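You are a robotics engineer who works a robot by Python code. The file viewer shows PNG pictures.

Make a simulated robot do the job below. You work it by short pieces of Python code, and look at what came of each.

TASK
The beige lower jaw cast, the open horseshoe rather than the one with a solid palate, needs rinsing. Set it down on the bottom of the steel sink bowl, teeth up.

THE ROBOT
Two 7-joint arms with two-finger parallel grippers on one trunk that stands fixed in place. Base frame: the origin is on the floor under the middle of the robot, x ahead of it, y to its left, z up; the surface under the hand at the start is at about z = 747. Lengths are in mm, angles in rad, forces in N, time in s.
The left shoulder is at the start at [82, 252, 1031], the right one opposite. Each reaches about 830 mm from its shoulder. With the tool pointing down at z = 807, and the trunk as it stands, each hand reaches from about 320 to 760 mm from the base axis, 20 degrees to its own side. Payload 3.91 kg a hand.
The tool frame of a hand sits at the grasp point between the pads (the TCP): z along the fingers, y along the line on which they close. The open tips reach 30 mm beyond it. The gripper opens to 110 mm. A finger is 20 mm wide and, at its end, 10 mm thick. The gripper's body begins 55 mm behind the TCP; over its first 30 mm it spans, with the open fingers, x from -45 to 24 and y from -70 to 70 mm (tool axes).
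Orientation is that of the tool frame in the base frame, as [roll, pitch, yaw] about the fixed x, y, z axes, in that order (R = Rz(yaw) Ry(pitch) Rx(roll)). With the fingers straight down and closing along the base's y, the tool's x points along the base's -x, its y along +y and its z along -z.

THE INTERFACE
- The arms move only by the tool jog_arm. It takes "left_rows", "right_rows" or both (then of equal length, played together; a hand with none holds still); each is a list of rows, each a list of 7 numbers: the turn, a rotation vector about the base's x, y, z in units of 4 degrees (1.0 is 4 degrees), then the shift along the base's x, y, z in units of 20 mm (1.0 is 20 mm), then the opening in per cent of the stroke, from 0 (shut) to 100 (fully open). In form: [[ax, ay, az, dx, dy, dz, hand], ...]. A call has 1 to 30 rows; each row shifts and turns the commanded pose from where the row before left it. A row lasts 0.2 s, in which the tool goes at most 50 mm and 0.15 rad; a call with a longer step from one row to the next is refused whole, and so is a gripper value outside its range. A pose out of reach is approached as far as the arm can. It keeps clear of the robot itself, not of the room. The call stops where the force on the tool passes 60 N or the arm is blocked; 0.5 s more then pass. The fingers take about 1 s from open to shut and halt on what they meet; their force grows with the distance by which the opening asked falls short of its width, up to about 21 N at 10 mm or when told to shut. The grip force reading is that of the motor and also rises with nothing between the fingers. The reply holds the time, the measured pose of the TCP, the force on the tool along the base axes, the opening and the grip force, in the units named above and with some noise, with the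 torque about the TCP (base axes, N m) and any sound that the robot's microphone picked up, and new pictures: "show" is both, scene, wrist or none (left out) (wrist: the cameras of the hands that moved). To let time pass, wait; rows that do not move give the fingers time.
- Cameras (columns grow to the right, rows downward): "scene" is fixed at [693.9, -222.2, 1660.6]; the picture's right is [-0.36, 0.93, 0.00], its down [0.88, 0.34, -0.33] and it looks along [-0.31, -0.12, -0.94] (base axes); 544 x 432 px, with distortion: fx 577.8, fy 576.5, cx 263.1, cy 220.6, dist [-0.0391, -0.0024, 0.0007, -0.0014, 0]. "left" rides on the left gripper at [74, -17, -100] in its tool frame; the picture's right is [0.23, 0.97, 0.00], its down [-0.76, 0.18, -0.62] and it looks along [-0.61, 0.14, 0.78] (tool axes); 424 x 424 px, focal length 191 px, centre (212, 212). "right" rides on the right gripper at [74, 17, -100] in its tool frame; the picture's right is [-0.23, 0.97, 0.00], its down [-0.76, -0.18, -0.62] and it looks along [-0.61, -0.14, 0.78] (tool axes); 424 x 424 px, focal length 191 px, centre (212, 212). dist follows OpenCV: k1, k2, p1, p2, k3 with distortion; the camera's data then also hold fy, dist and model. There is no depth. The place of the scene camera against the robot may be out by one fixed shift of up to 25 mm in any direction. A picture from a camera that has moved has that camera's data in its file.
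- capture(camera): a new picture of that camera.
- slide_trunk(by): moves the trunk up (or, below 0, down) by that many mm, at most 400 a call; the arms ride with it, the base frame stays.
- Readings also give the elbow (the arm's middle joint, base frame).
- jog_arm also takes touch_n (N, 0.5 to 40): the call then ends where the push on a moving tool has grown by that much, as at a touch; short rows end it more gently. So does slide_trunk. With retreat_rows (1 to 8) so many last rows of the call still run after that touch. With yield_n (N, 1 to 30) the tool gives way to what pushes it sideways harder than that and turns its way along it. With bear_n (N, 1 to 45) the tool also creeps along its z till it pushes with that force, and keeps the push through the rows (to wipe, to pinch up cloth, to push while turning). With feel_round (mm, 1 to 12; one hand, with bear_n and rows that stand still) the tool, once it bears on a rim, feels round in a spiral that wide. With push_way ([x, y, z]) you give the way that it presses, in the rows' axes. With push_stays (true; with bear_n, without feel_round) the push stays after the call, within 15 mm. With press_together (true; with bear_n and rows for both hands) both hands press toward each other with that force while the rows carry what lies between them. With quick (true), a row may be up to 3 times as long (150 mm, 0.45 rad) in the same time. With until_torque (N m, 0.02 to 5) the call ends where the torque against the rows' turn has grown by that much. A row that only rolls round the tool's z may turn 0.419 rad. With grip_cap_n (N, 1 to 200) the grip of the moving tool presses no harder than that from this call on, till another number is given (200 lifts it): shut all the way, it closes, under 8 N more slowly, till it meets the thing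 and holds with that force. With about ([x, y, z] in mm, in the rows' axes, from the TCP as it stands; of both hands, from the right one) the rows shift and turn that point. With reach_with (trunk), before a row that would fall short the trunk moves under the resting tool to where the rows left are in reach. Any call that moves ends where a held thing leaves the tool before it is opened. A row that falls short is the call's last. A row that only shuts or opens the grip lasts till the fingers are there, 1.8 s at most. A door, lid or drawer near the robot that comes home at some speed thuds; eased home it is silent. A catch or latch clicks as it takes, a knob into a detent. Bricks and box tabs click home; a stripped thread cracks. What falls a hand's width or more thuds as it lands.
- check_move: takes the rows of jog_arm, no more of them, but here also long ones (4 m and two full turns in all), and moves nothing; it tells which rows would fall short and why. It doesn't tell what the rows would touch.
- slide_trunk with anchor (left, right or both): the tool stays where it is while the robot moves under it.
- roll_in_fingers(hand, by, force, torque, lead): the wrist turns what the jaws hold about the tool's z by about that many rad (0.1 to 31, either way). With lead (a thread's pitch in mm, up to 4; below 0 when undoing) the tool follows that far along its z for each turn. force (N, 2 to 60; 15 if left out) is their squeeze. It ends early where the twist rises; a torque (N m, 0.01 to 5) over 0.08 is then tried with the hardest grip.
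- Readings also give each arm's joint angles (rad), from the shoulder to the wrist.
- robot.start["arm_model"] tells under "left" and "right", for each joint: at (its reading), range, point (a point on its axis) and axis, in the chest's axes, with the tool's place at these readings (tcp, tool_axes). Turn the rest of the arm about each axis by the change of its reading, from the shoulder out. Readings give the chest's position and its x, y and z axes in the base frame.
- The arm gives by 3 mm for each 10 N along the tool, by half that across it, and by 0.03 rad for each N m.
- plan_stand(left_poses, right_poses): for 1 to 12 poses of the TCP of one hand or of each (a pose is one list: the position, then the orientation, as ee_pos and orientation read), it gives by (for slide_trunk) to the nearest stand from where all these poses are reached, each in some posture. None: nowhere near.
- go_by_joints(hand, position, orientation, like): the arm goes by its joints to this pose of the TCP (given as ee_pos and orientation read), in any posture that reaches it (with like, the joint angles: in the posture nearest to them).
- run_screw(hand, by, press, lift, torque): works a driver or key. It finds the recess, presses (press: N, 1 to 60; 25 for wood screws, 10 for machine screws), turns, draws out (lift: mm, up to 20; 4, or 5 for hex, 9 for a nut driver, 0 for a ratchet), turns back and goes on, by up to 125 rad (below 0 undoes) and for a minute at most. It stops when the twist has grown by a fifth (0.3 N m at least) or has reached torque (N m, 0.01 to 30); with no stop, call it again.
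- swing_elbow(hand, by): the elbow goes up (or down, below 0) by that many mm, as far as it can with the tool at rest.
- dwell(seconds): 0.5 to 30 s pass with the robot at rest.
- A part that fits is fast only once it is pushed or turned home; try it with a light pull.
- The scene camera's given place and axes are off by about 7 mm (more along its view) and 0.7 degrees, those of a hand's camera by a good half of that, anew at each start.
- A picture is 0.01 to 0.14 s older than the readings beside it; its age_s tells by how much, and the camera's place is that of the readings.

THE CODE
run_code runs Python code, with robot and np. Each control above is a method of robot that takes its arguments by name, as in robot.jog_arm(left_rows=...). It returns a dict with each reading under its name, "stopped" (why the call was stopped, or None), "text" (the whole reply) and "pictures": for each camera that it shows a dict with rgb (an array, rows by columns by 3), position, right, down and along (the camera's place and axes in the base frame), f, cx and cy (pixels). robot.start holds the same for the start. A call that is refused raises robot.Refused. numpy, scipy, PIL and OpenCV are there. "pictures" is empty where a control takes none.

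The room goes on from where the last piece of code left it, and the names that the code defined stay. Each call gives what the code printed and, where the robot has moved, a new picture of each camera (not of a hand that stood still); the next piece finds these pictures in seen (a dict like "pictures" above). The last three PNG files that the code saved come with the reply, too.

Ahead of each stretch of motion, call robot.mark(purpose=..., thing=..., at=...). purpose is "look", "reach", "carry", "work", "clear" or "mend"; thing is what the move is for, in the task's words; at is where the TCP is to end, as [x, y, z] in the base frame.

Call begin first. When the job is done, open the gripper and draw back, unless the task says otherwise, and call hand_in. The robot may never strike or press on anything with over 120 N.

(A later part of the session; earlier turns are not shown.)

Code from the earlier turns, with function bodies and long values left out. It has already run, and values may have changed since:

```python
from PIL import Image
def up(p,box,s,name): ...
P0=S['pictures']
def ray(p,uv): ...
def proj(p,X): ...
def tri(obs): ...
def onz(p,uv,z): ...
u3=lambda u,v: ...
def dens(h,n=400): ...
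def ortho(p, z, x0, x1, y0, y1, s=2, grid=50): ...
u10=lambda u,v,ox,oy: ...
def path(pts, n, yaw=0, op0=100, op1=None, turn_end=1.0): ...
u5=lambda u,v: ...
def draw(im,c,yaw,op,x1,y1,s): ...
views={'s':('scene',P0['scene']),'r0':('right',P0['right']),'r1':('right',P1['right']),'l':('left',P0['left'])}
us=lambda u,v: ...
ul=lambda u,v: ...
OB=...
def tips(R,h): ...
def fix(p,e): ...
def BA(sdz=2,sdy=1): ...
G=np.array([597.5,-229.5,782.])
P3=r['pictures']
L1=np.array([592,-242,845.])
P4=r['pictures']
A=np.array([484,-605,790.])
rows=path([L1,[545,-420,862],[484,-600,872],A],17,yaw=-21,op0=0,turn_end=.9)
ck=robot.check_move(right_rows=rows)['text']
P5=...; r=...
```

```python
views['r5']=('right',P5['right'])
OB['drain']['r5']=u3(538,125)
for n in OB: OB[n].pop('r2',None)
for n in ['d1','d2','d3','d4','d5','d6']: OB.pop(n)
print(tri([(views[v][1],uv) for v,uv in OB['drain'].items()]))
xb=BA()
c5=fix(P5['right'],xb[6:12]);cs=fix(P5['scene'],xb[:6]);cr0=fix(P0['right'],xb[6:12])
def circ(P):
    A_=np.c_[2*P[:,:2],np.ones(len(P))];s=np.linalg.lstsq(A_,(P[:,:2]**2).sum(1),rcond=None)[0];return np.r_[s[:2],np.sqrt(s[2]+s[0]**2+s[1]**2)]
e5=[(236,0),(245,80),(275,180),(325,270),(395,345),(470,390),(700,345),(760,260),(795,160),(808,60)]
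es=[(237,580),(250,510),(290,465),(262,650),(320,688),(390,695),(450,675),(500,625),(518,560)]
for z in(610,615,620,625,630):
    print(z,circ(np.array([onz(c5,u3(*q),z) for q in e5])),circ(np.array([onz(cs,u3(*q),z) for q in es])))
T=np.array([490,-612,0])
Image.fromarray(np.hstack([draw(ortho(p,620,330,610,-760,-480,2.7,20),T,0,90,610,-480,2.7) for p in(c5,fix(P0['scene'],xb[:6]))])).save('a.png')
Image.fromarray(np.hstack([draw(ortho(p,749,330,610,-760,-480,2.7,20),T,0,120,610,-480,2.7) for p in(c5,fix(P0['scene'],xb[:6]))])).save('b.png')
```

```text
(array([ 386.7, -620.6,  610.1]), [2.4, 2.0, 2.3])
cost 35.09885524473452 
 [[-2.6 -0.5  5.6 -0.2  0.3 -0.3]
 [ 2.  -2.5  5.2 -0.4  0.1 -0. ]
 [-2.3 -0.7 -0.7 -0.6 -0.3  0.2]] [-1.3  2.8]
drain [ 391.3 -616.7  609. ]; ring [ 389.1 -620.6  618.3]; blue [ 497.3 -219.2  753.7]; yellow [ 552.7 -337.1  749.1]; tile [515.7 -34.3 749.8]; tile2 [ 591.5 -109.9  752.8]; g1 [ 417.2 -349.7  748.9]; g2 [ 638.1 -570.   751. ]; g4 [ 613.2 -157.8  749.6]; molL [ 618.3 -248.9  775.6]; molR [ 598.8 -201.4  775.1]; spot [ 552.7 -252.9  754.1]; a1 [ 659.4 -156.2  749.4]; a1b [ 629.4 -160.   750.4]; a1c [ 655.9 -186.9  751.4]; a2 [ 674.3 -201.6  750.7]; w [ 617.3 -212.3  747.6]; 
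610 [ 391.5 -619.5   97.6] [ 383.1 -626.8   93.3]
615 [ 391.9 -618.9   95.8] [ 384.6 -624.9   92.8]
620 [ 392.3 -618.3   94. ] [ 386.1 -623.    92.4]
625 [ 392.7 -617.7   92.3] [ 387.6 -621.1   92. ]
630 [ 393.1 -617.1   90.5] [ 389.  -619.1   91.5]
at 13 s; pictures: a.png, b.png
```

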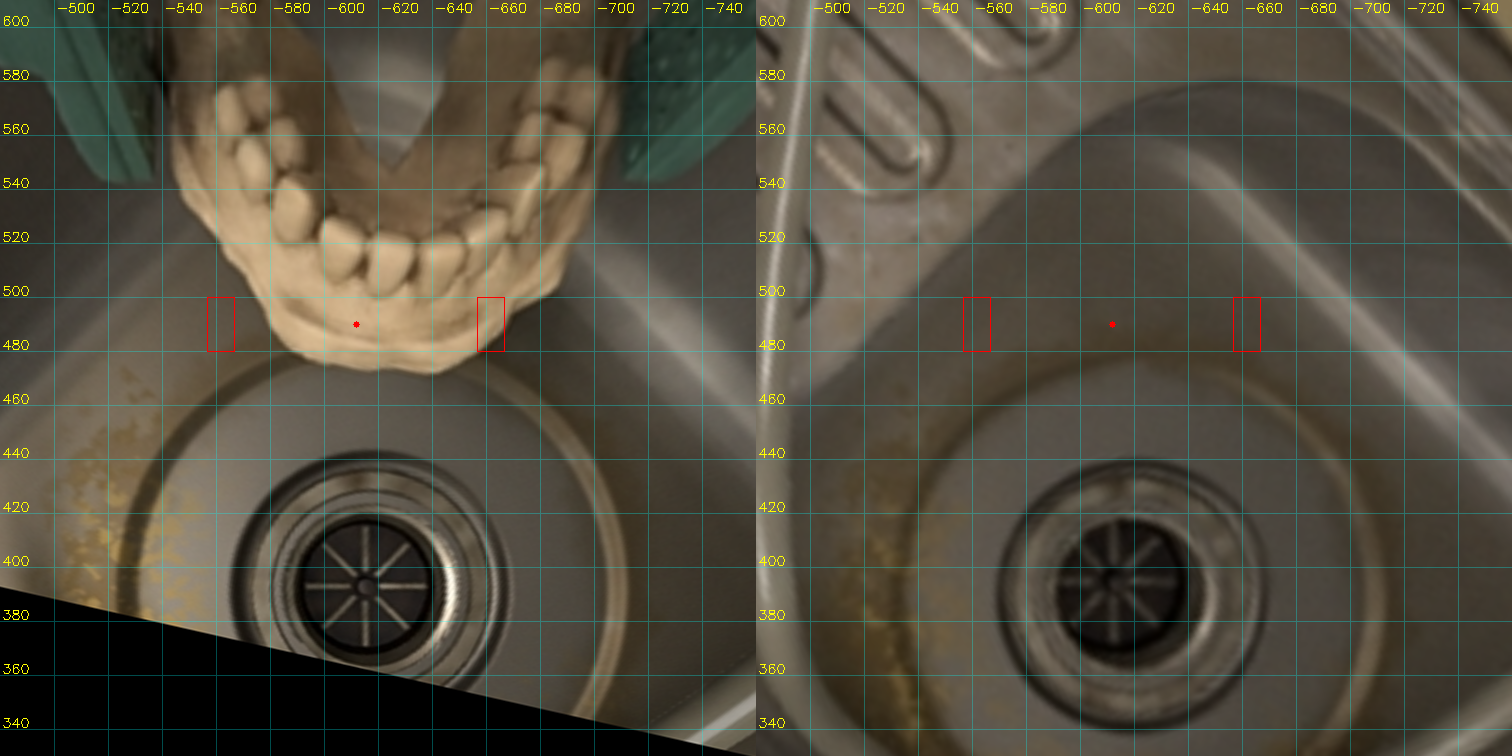

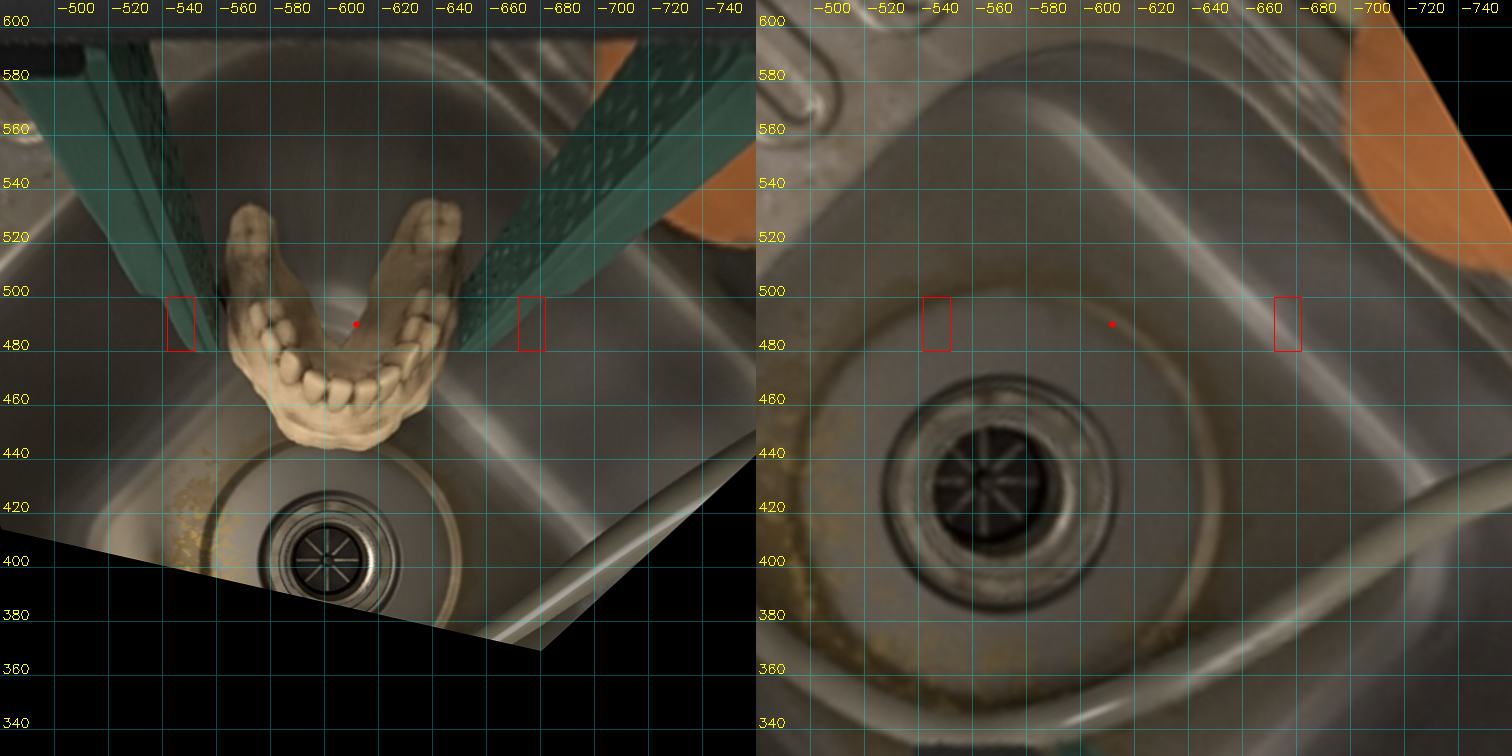

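```python
B=np.array([492,-610,682.])
rows=path([A,[492,-610,750],B],8,op0=0)
rows2=[[0,0,0,0,0,-2/20,0]]*20
ck=robot.check_move(right_rows=rows+rows2)['text'];print(ck)
def brief(r): print(r['stopped'],'\n'+'\n'.join(l for l in r['text'].split('\n') if not l.startswith(('left','chest','trunk'))))
if 'every row' in ck:
    robot.mark(purpose='carry',thing='beige lower jaw cast',at=[492,-610,660])
    r=robot.jog_arm(right_rows=rows);brief(r)
    if r['stopped'] is None and np.linalg.norm(r['right_wrist_force'])<4:
        r=robot.jog_arm(right_rows=rows2,touch_n=2,show='both');brief(r)
        P6=r['pictures'];R6=r
        up(P6['right'],(0,0,424,300),3,'a.png')
        up(P6['scene'],(0,40,300,340),4,'b.png')
```

```text
every row is in reach
None 
time: 14.5
right_ee_pos: [491.5, -609.7, 680.2]
right_orientation: [3.137, 0.002, -3.137]
right_wrist_force: [0.2, 0.2, -2.0]
right_torque: [0.0, 0.03, -0.02]
right_opening: 76.1
right_grip_force: 12.2
right_joint angles: [-0.881, 1.96, 0.857, 1.164, 1.89, -1.018, -0.126]
right_elbow: [230.4, -553.0, 1025.1]
right joints allow a turn about the tool's z of: [3.142, -2.793]
stopped in row 14 (right hand): the force on the tool changed by as much as was asked; the commanded pose now lies on the row's line, as far along as the tool got 
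time: 17.8
right_ee_pos: [490.7, -610.7, 658.9]
right_orientation: [3.137, 0.002, -3.137]
right_wrist_force: [-0.1, 0.2, 0.6]
right_torque: [-0.01, -0.06, 0.01]
right_opening: 76.1
right_grip_force: 12.1
right_joint angles: [-0.949, 1.993, 0.857, 1.122, 1.929, -0.965, -0.15]
right_elbow: [238.6, -547.9, 1015.2]
right joints allow a turn about the tool's z of: [3.491, -2.793]
stopped in row 14 (right hand): the force on the tool changed by as much as was asked; the commanded pose now lies on the row's line, as far along as the tool got
at 18 s; pictures: scene, right, a.png, b.png
```

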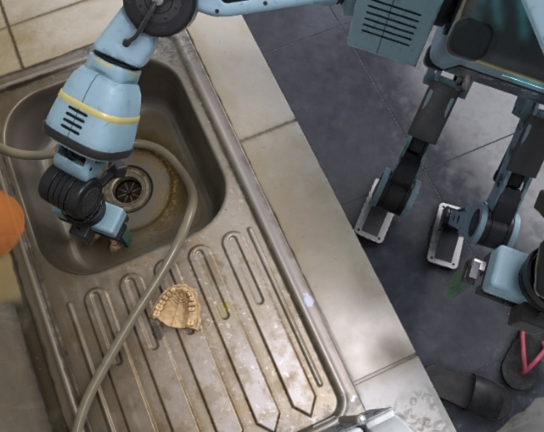

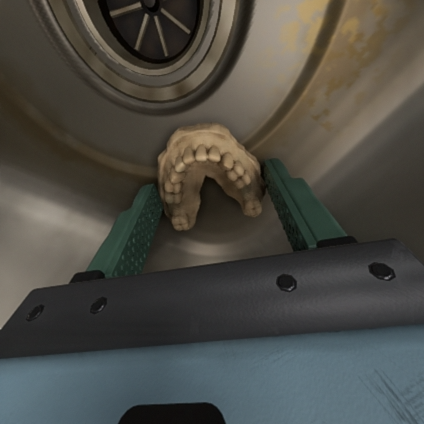

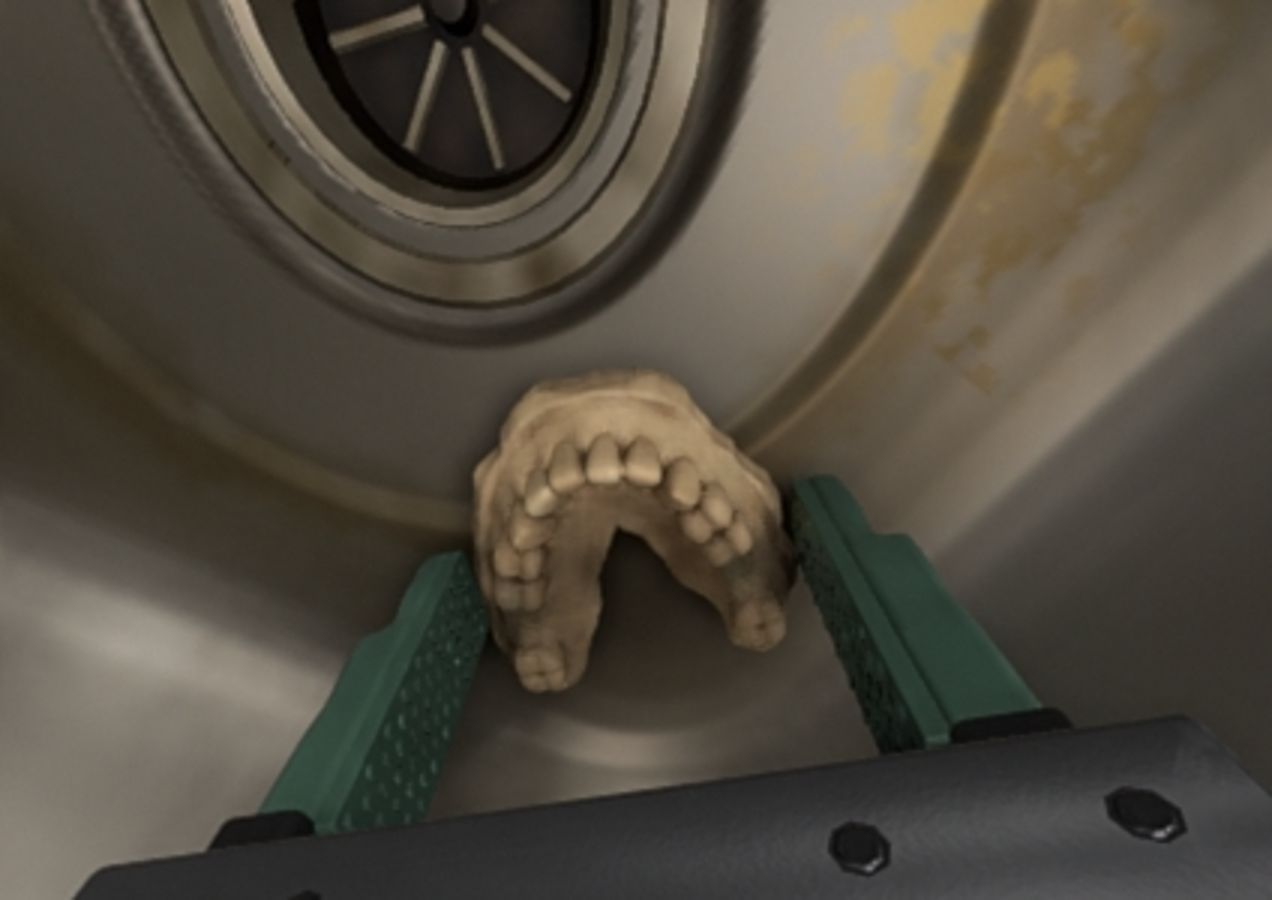

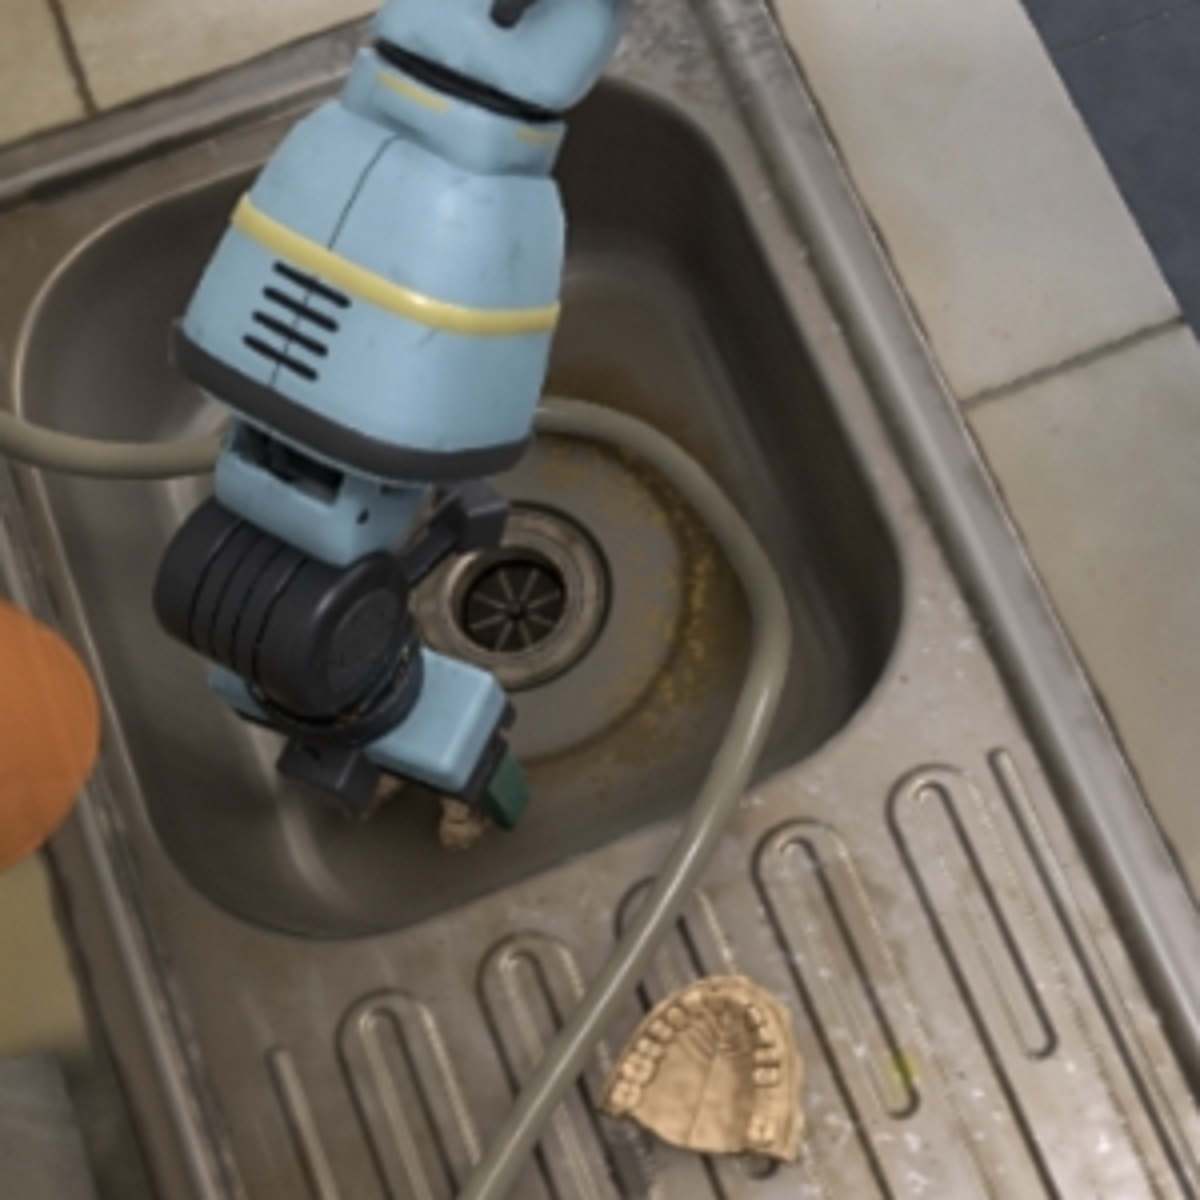

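```python
robot.mark(purpose='clear',thing='beige lower jaw cast',at=[440,-520,900])
r=robot.jog_arm(right_rows=[[0,0,0,0,0,0,74],[0,0,0,0,0,.05,79],[0,0,0,0,0,.15,84]],show='wrist');brief(r)
up(r['pictures']['right'],(60,90,360,290),5,'a.png')
```

```text
None 
time: 18.9
right_ee_pos: [492.2, -610.7, 663.3]
right_orientation: [3.139, 0.002, 3.138]
right_wrist_force: [-0.1, -0.4, 0.4]
right_torque: [0.0, -0.01, 0.01]
right_opening: 92.6
right_grip_force: 0.1
right_joint angles: [-0.935, 1.988, 0.853, 1.131, 1.923, -0.972, -0.136]
right_elbow: [238.3, -549.8, 1017.7]
right joints allow a turn about the tool's z of: [3.491, -2.793]
at 19 s; pictures: scene, right, a.png
```

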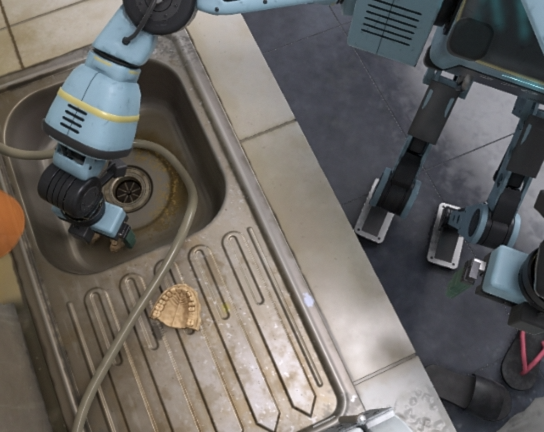

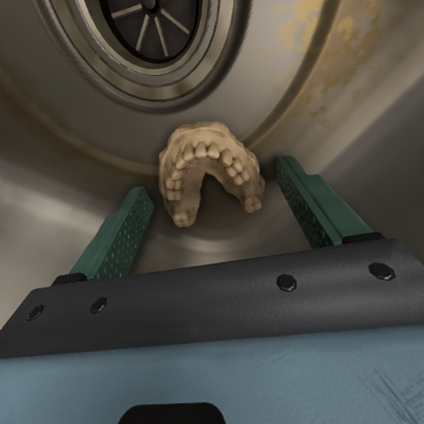

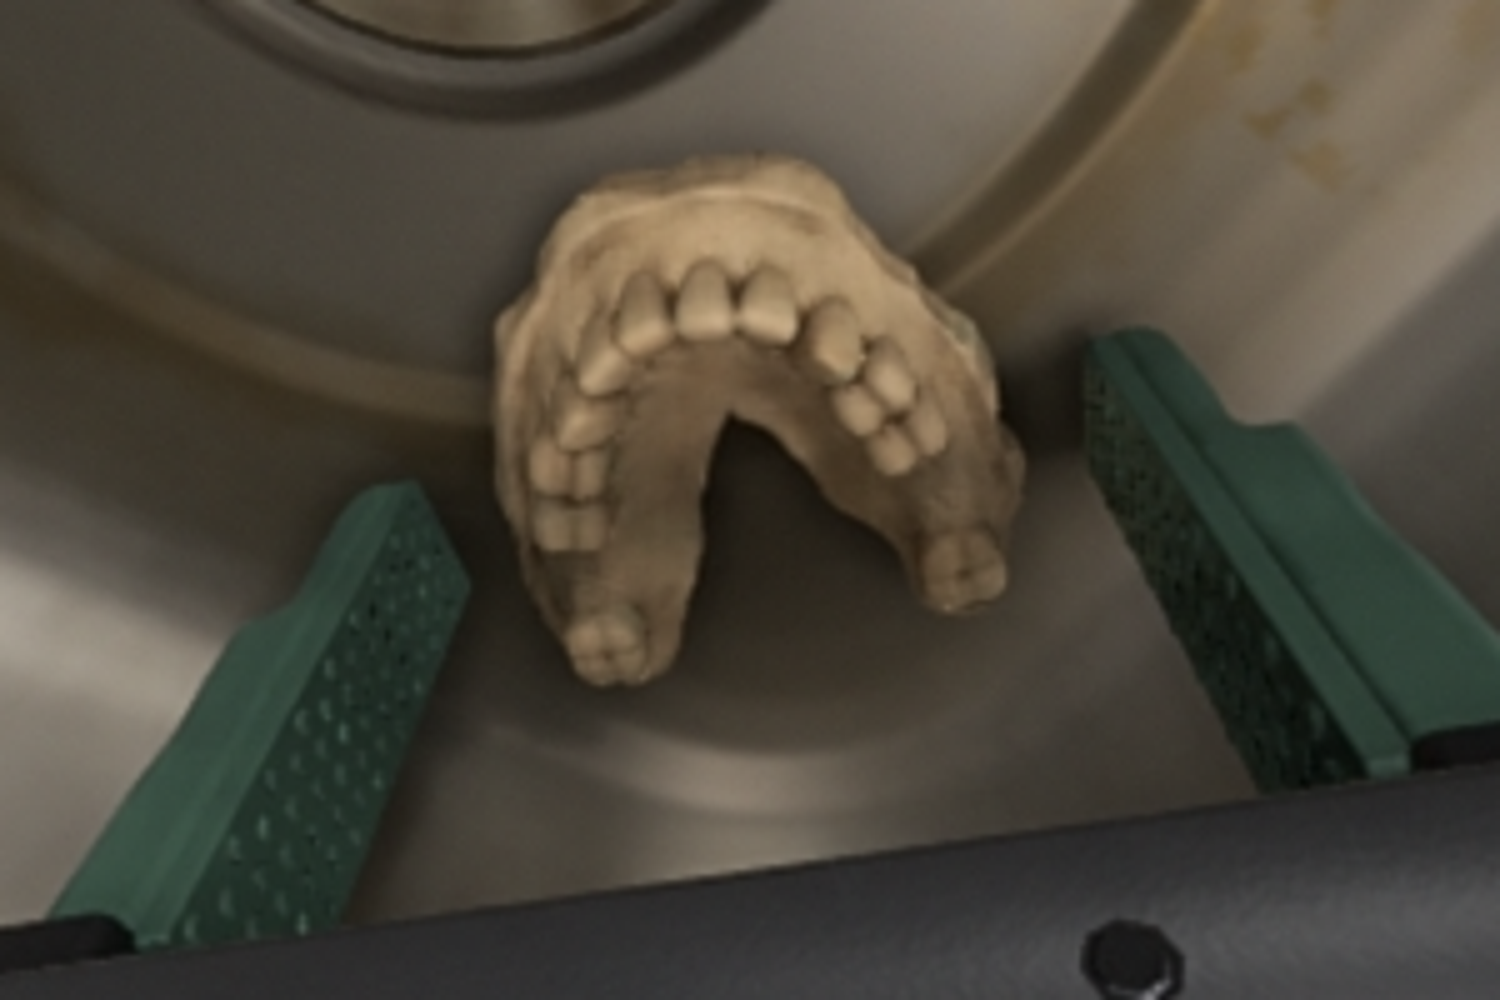

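```python
c=np.array(r['right_ee_pos']);E=np.array([440,-520,900.])
rows=path([c,c+[0,0,130],c+[0,0,200],E],12,op0=84)
for i,o in zip(range(7,12),[88,94,100,100,100]): rows[i][6]=o
print(c+np.cumsum(np.array(rows)[:,3:6],0)*20)
ck=robot.check_move(right_rows=rows)['text'];print(ck)
if 'every row' in ck:
    r=robot.jog_arm(right_rows=rows,show='both');brief(r)
    up(r['pictures']['right'],(0,0,424,300),3,'a.png')
    up(np.hstack([P0['scene']['rgb'][100:432,0:330],r['pictures']['scene']['rgb'][100:432,0:330]]),(0,0,660,332),3,'b.png')
```

```text
[[ 492.2 -610.7  668.1]
 [ 492.2 -610.7  682.3]
 [ 492.1 -610.6  704.8]
 [ 491.8 -610.   734.1]
 [ 490.6 -608.   768.2]
 [ 487.5 -602.5  804.3]
 [ 480.9 -591.1  838.4]
 [ 470.5 -573.   865.2]
 [ 458.8 -552.7  882.8]
 [ 448.8 -535.3  893.1]
 [ 442.3 -523.9  898.4]
 [ 440.  -520.   900. ]]
every row is in reach
None 
time: 21.7
right_ee_pos: [438.0, -519.0, 899.3]
right_orientation: [-3.136, 0.003, -3.139]
right_wrist_force: [-0.1, 0.2, -1.1]
right_torque: [-0.01, 0.01, -0.03]
right_opening: 109.6
right_grip_force: 0.1
right_joint angles: [-0.204, 1.679, 0.915, 1.784, 1.663, -1.663, 0.298]
right_elbow: [139.0, -579.4, 1059.1]
right joints allow a turn about the tool's z of: [2.618, -3.142]
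at 22 s; pictures: scene, right, a.png, b.png
```

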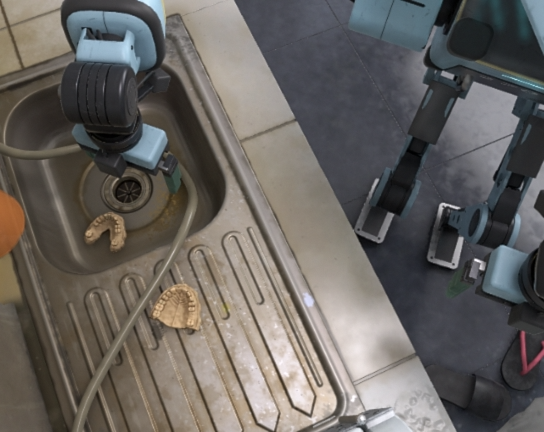

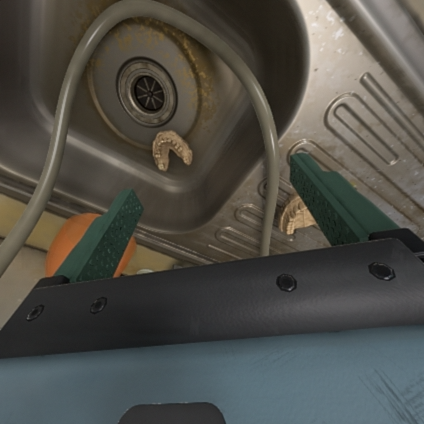

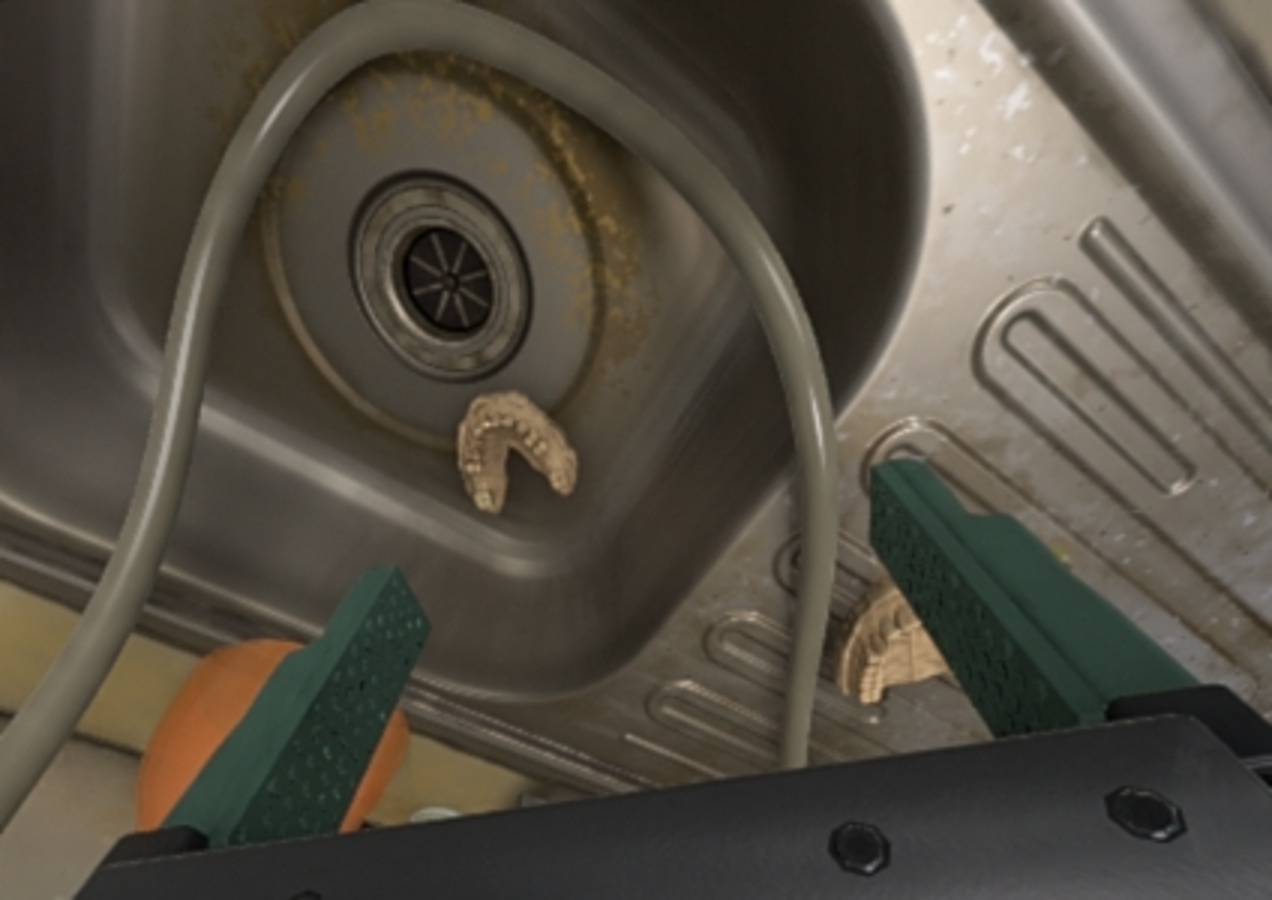

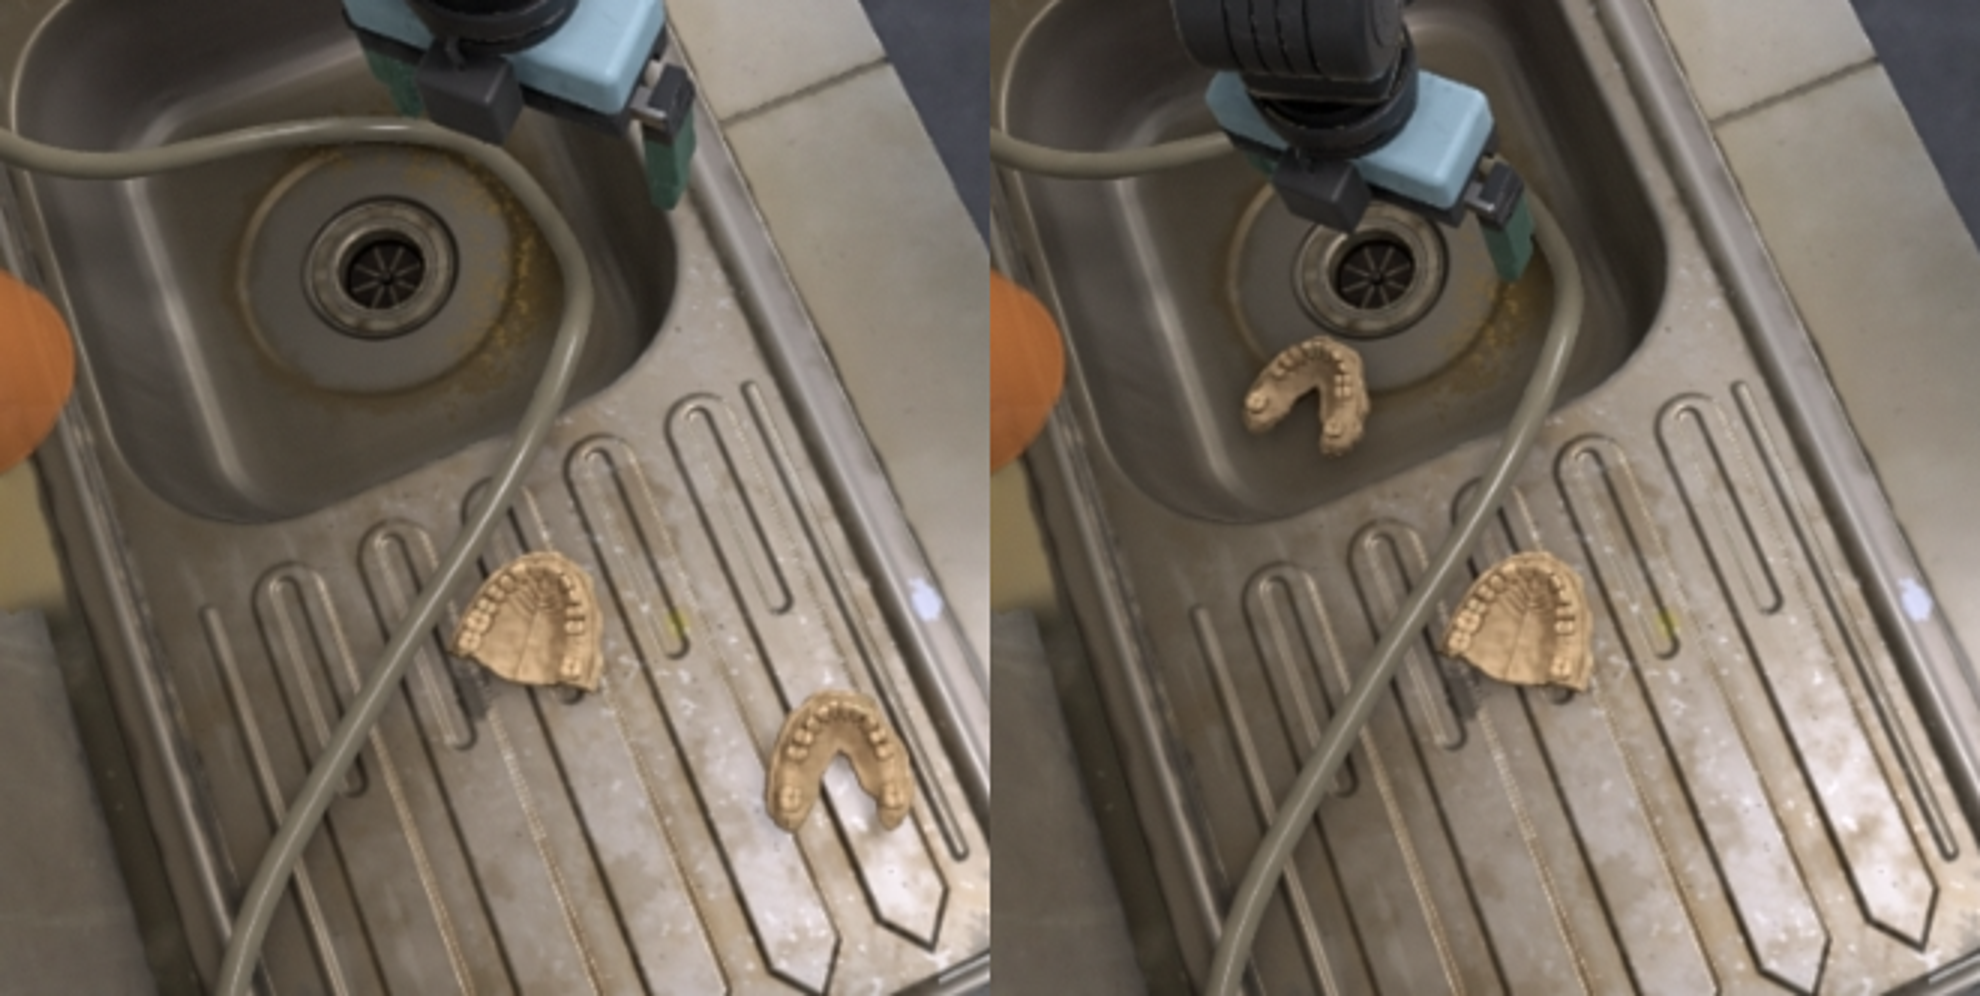

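Request:
hand_in()

```text
Handed in.
```

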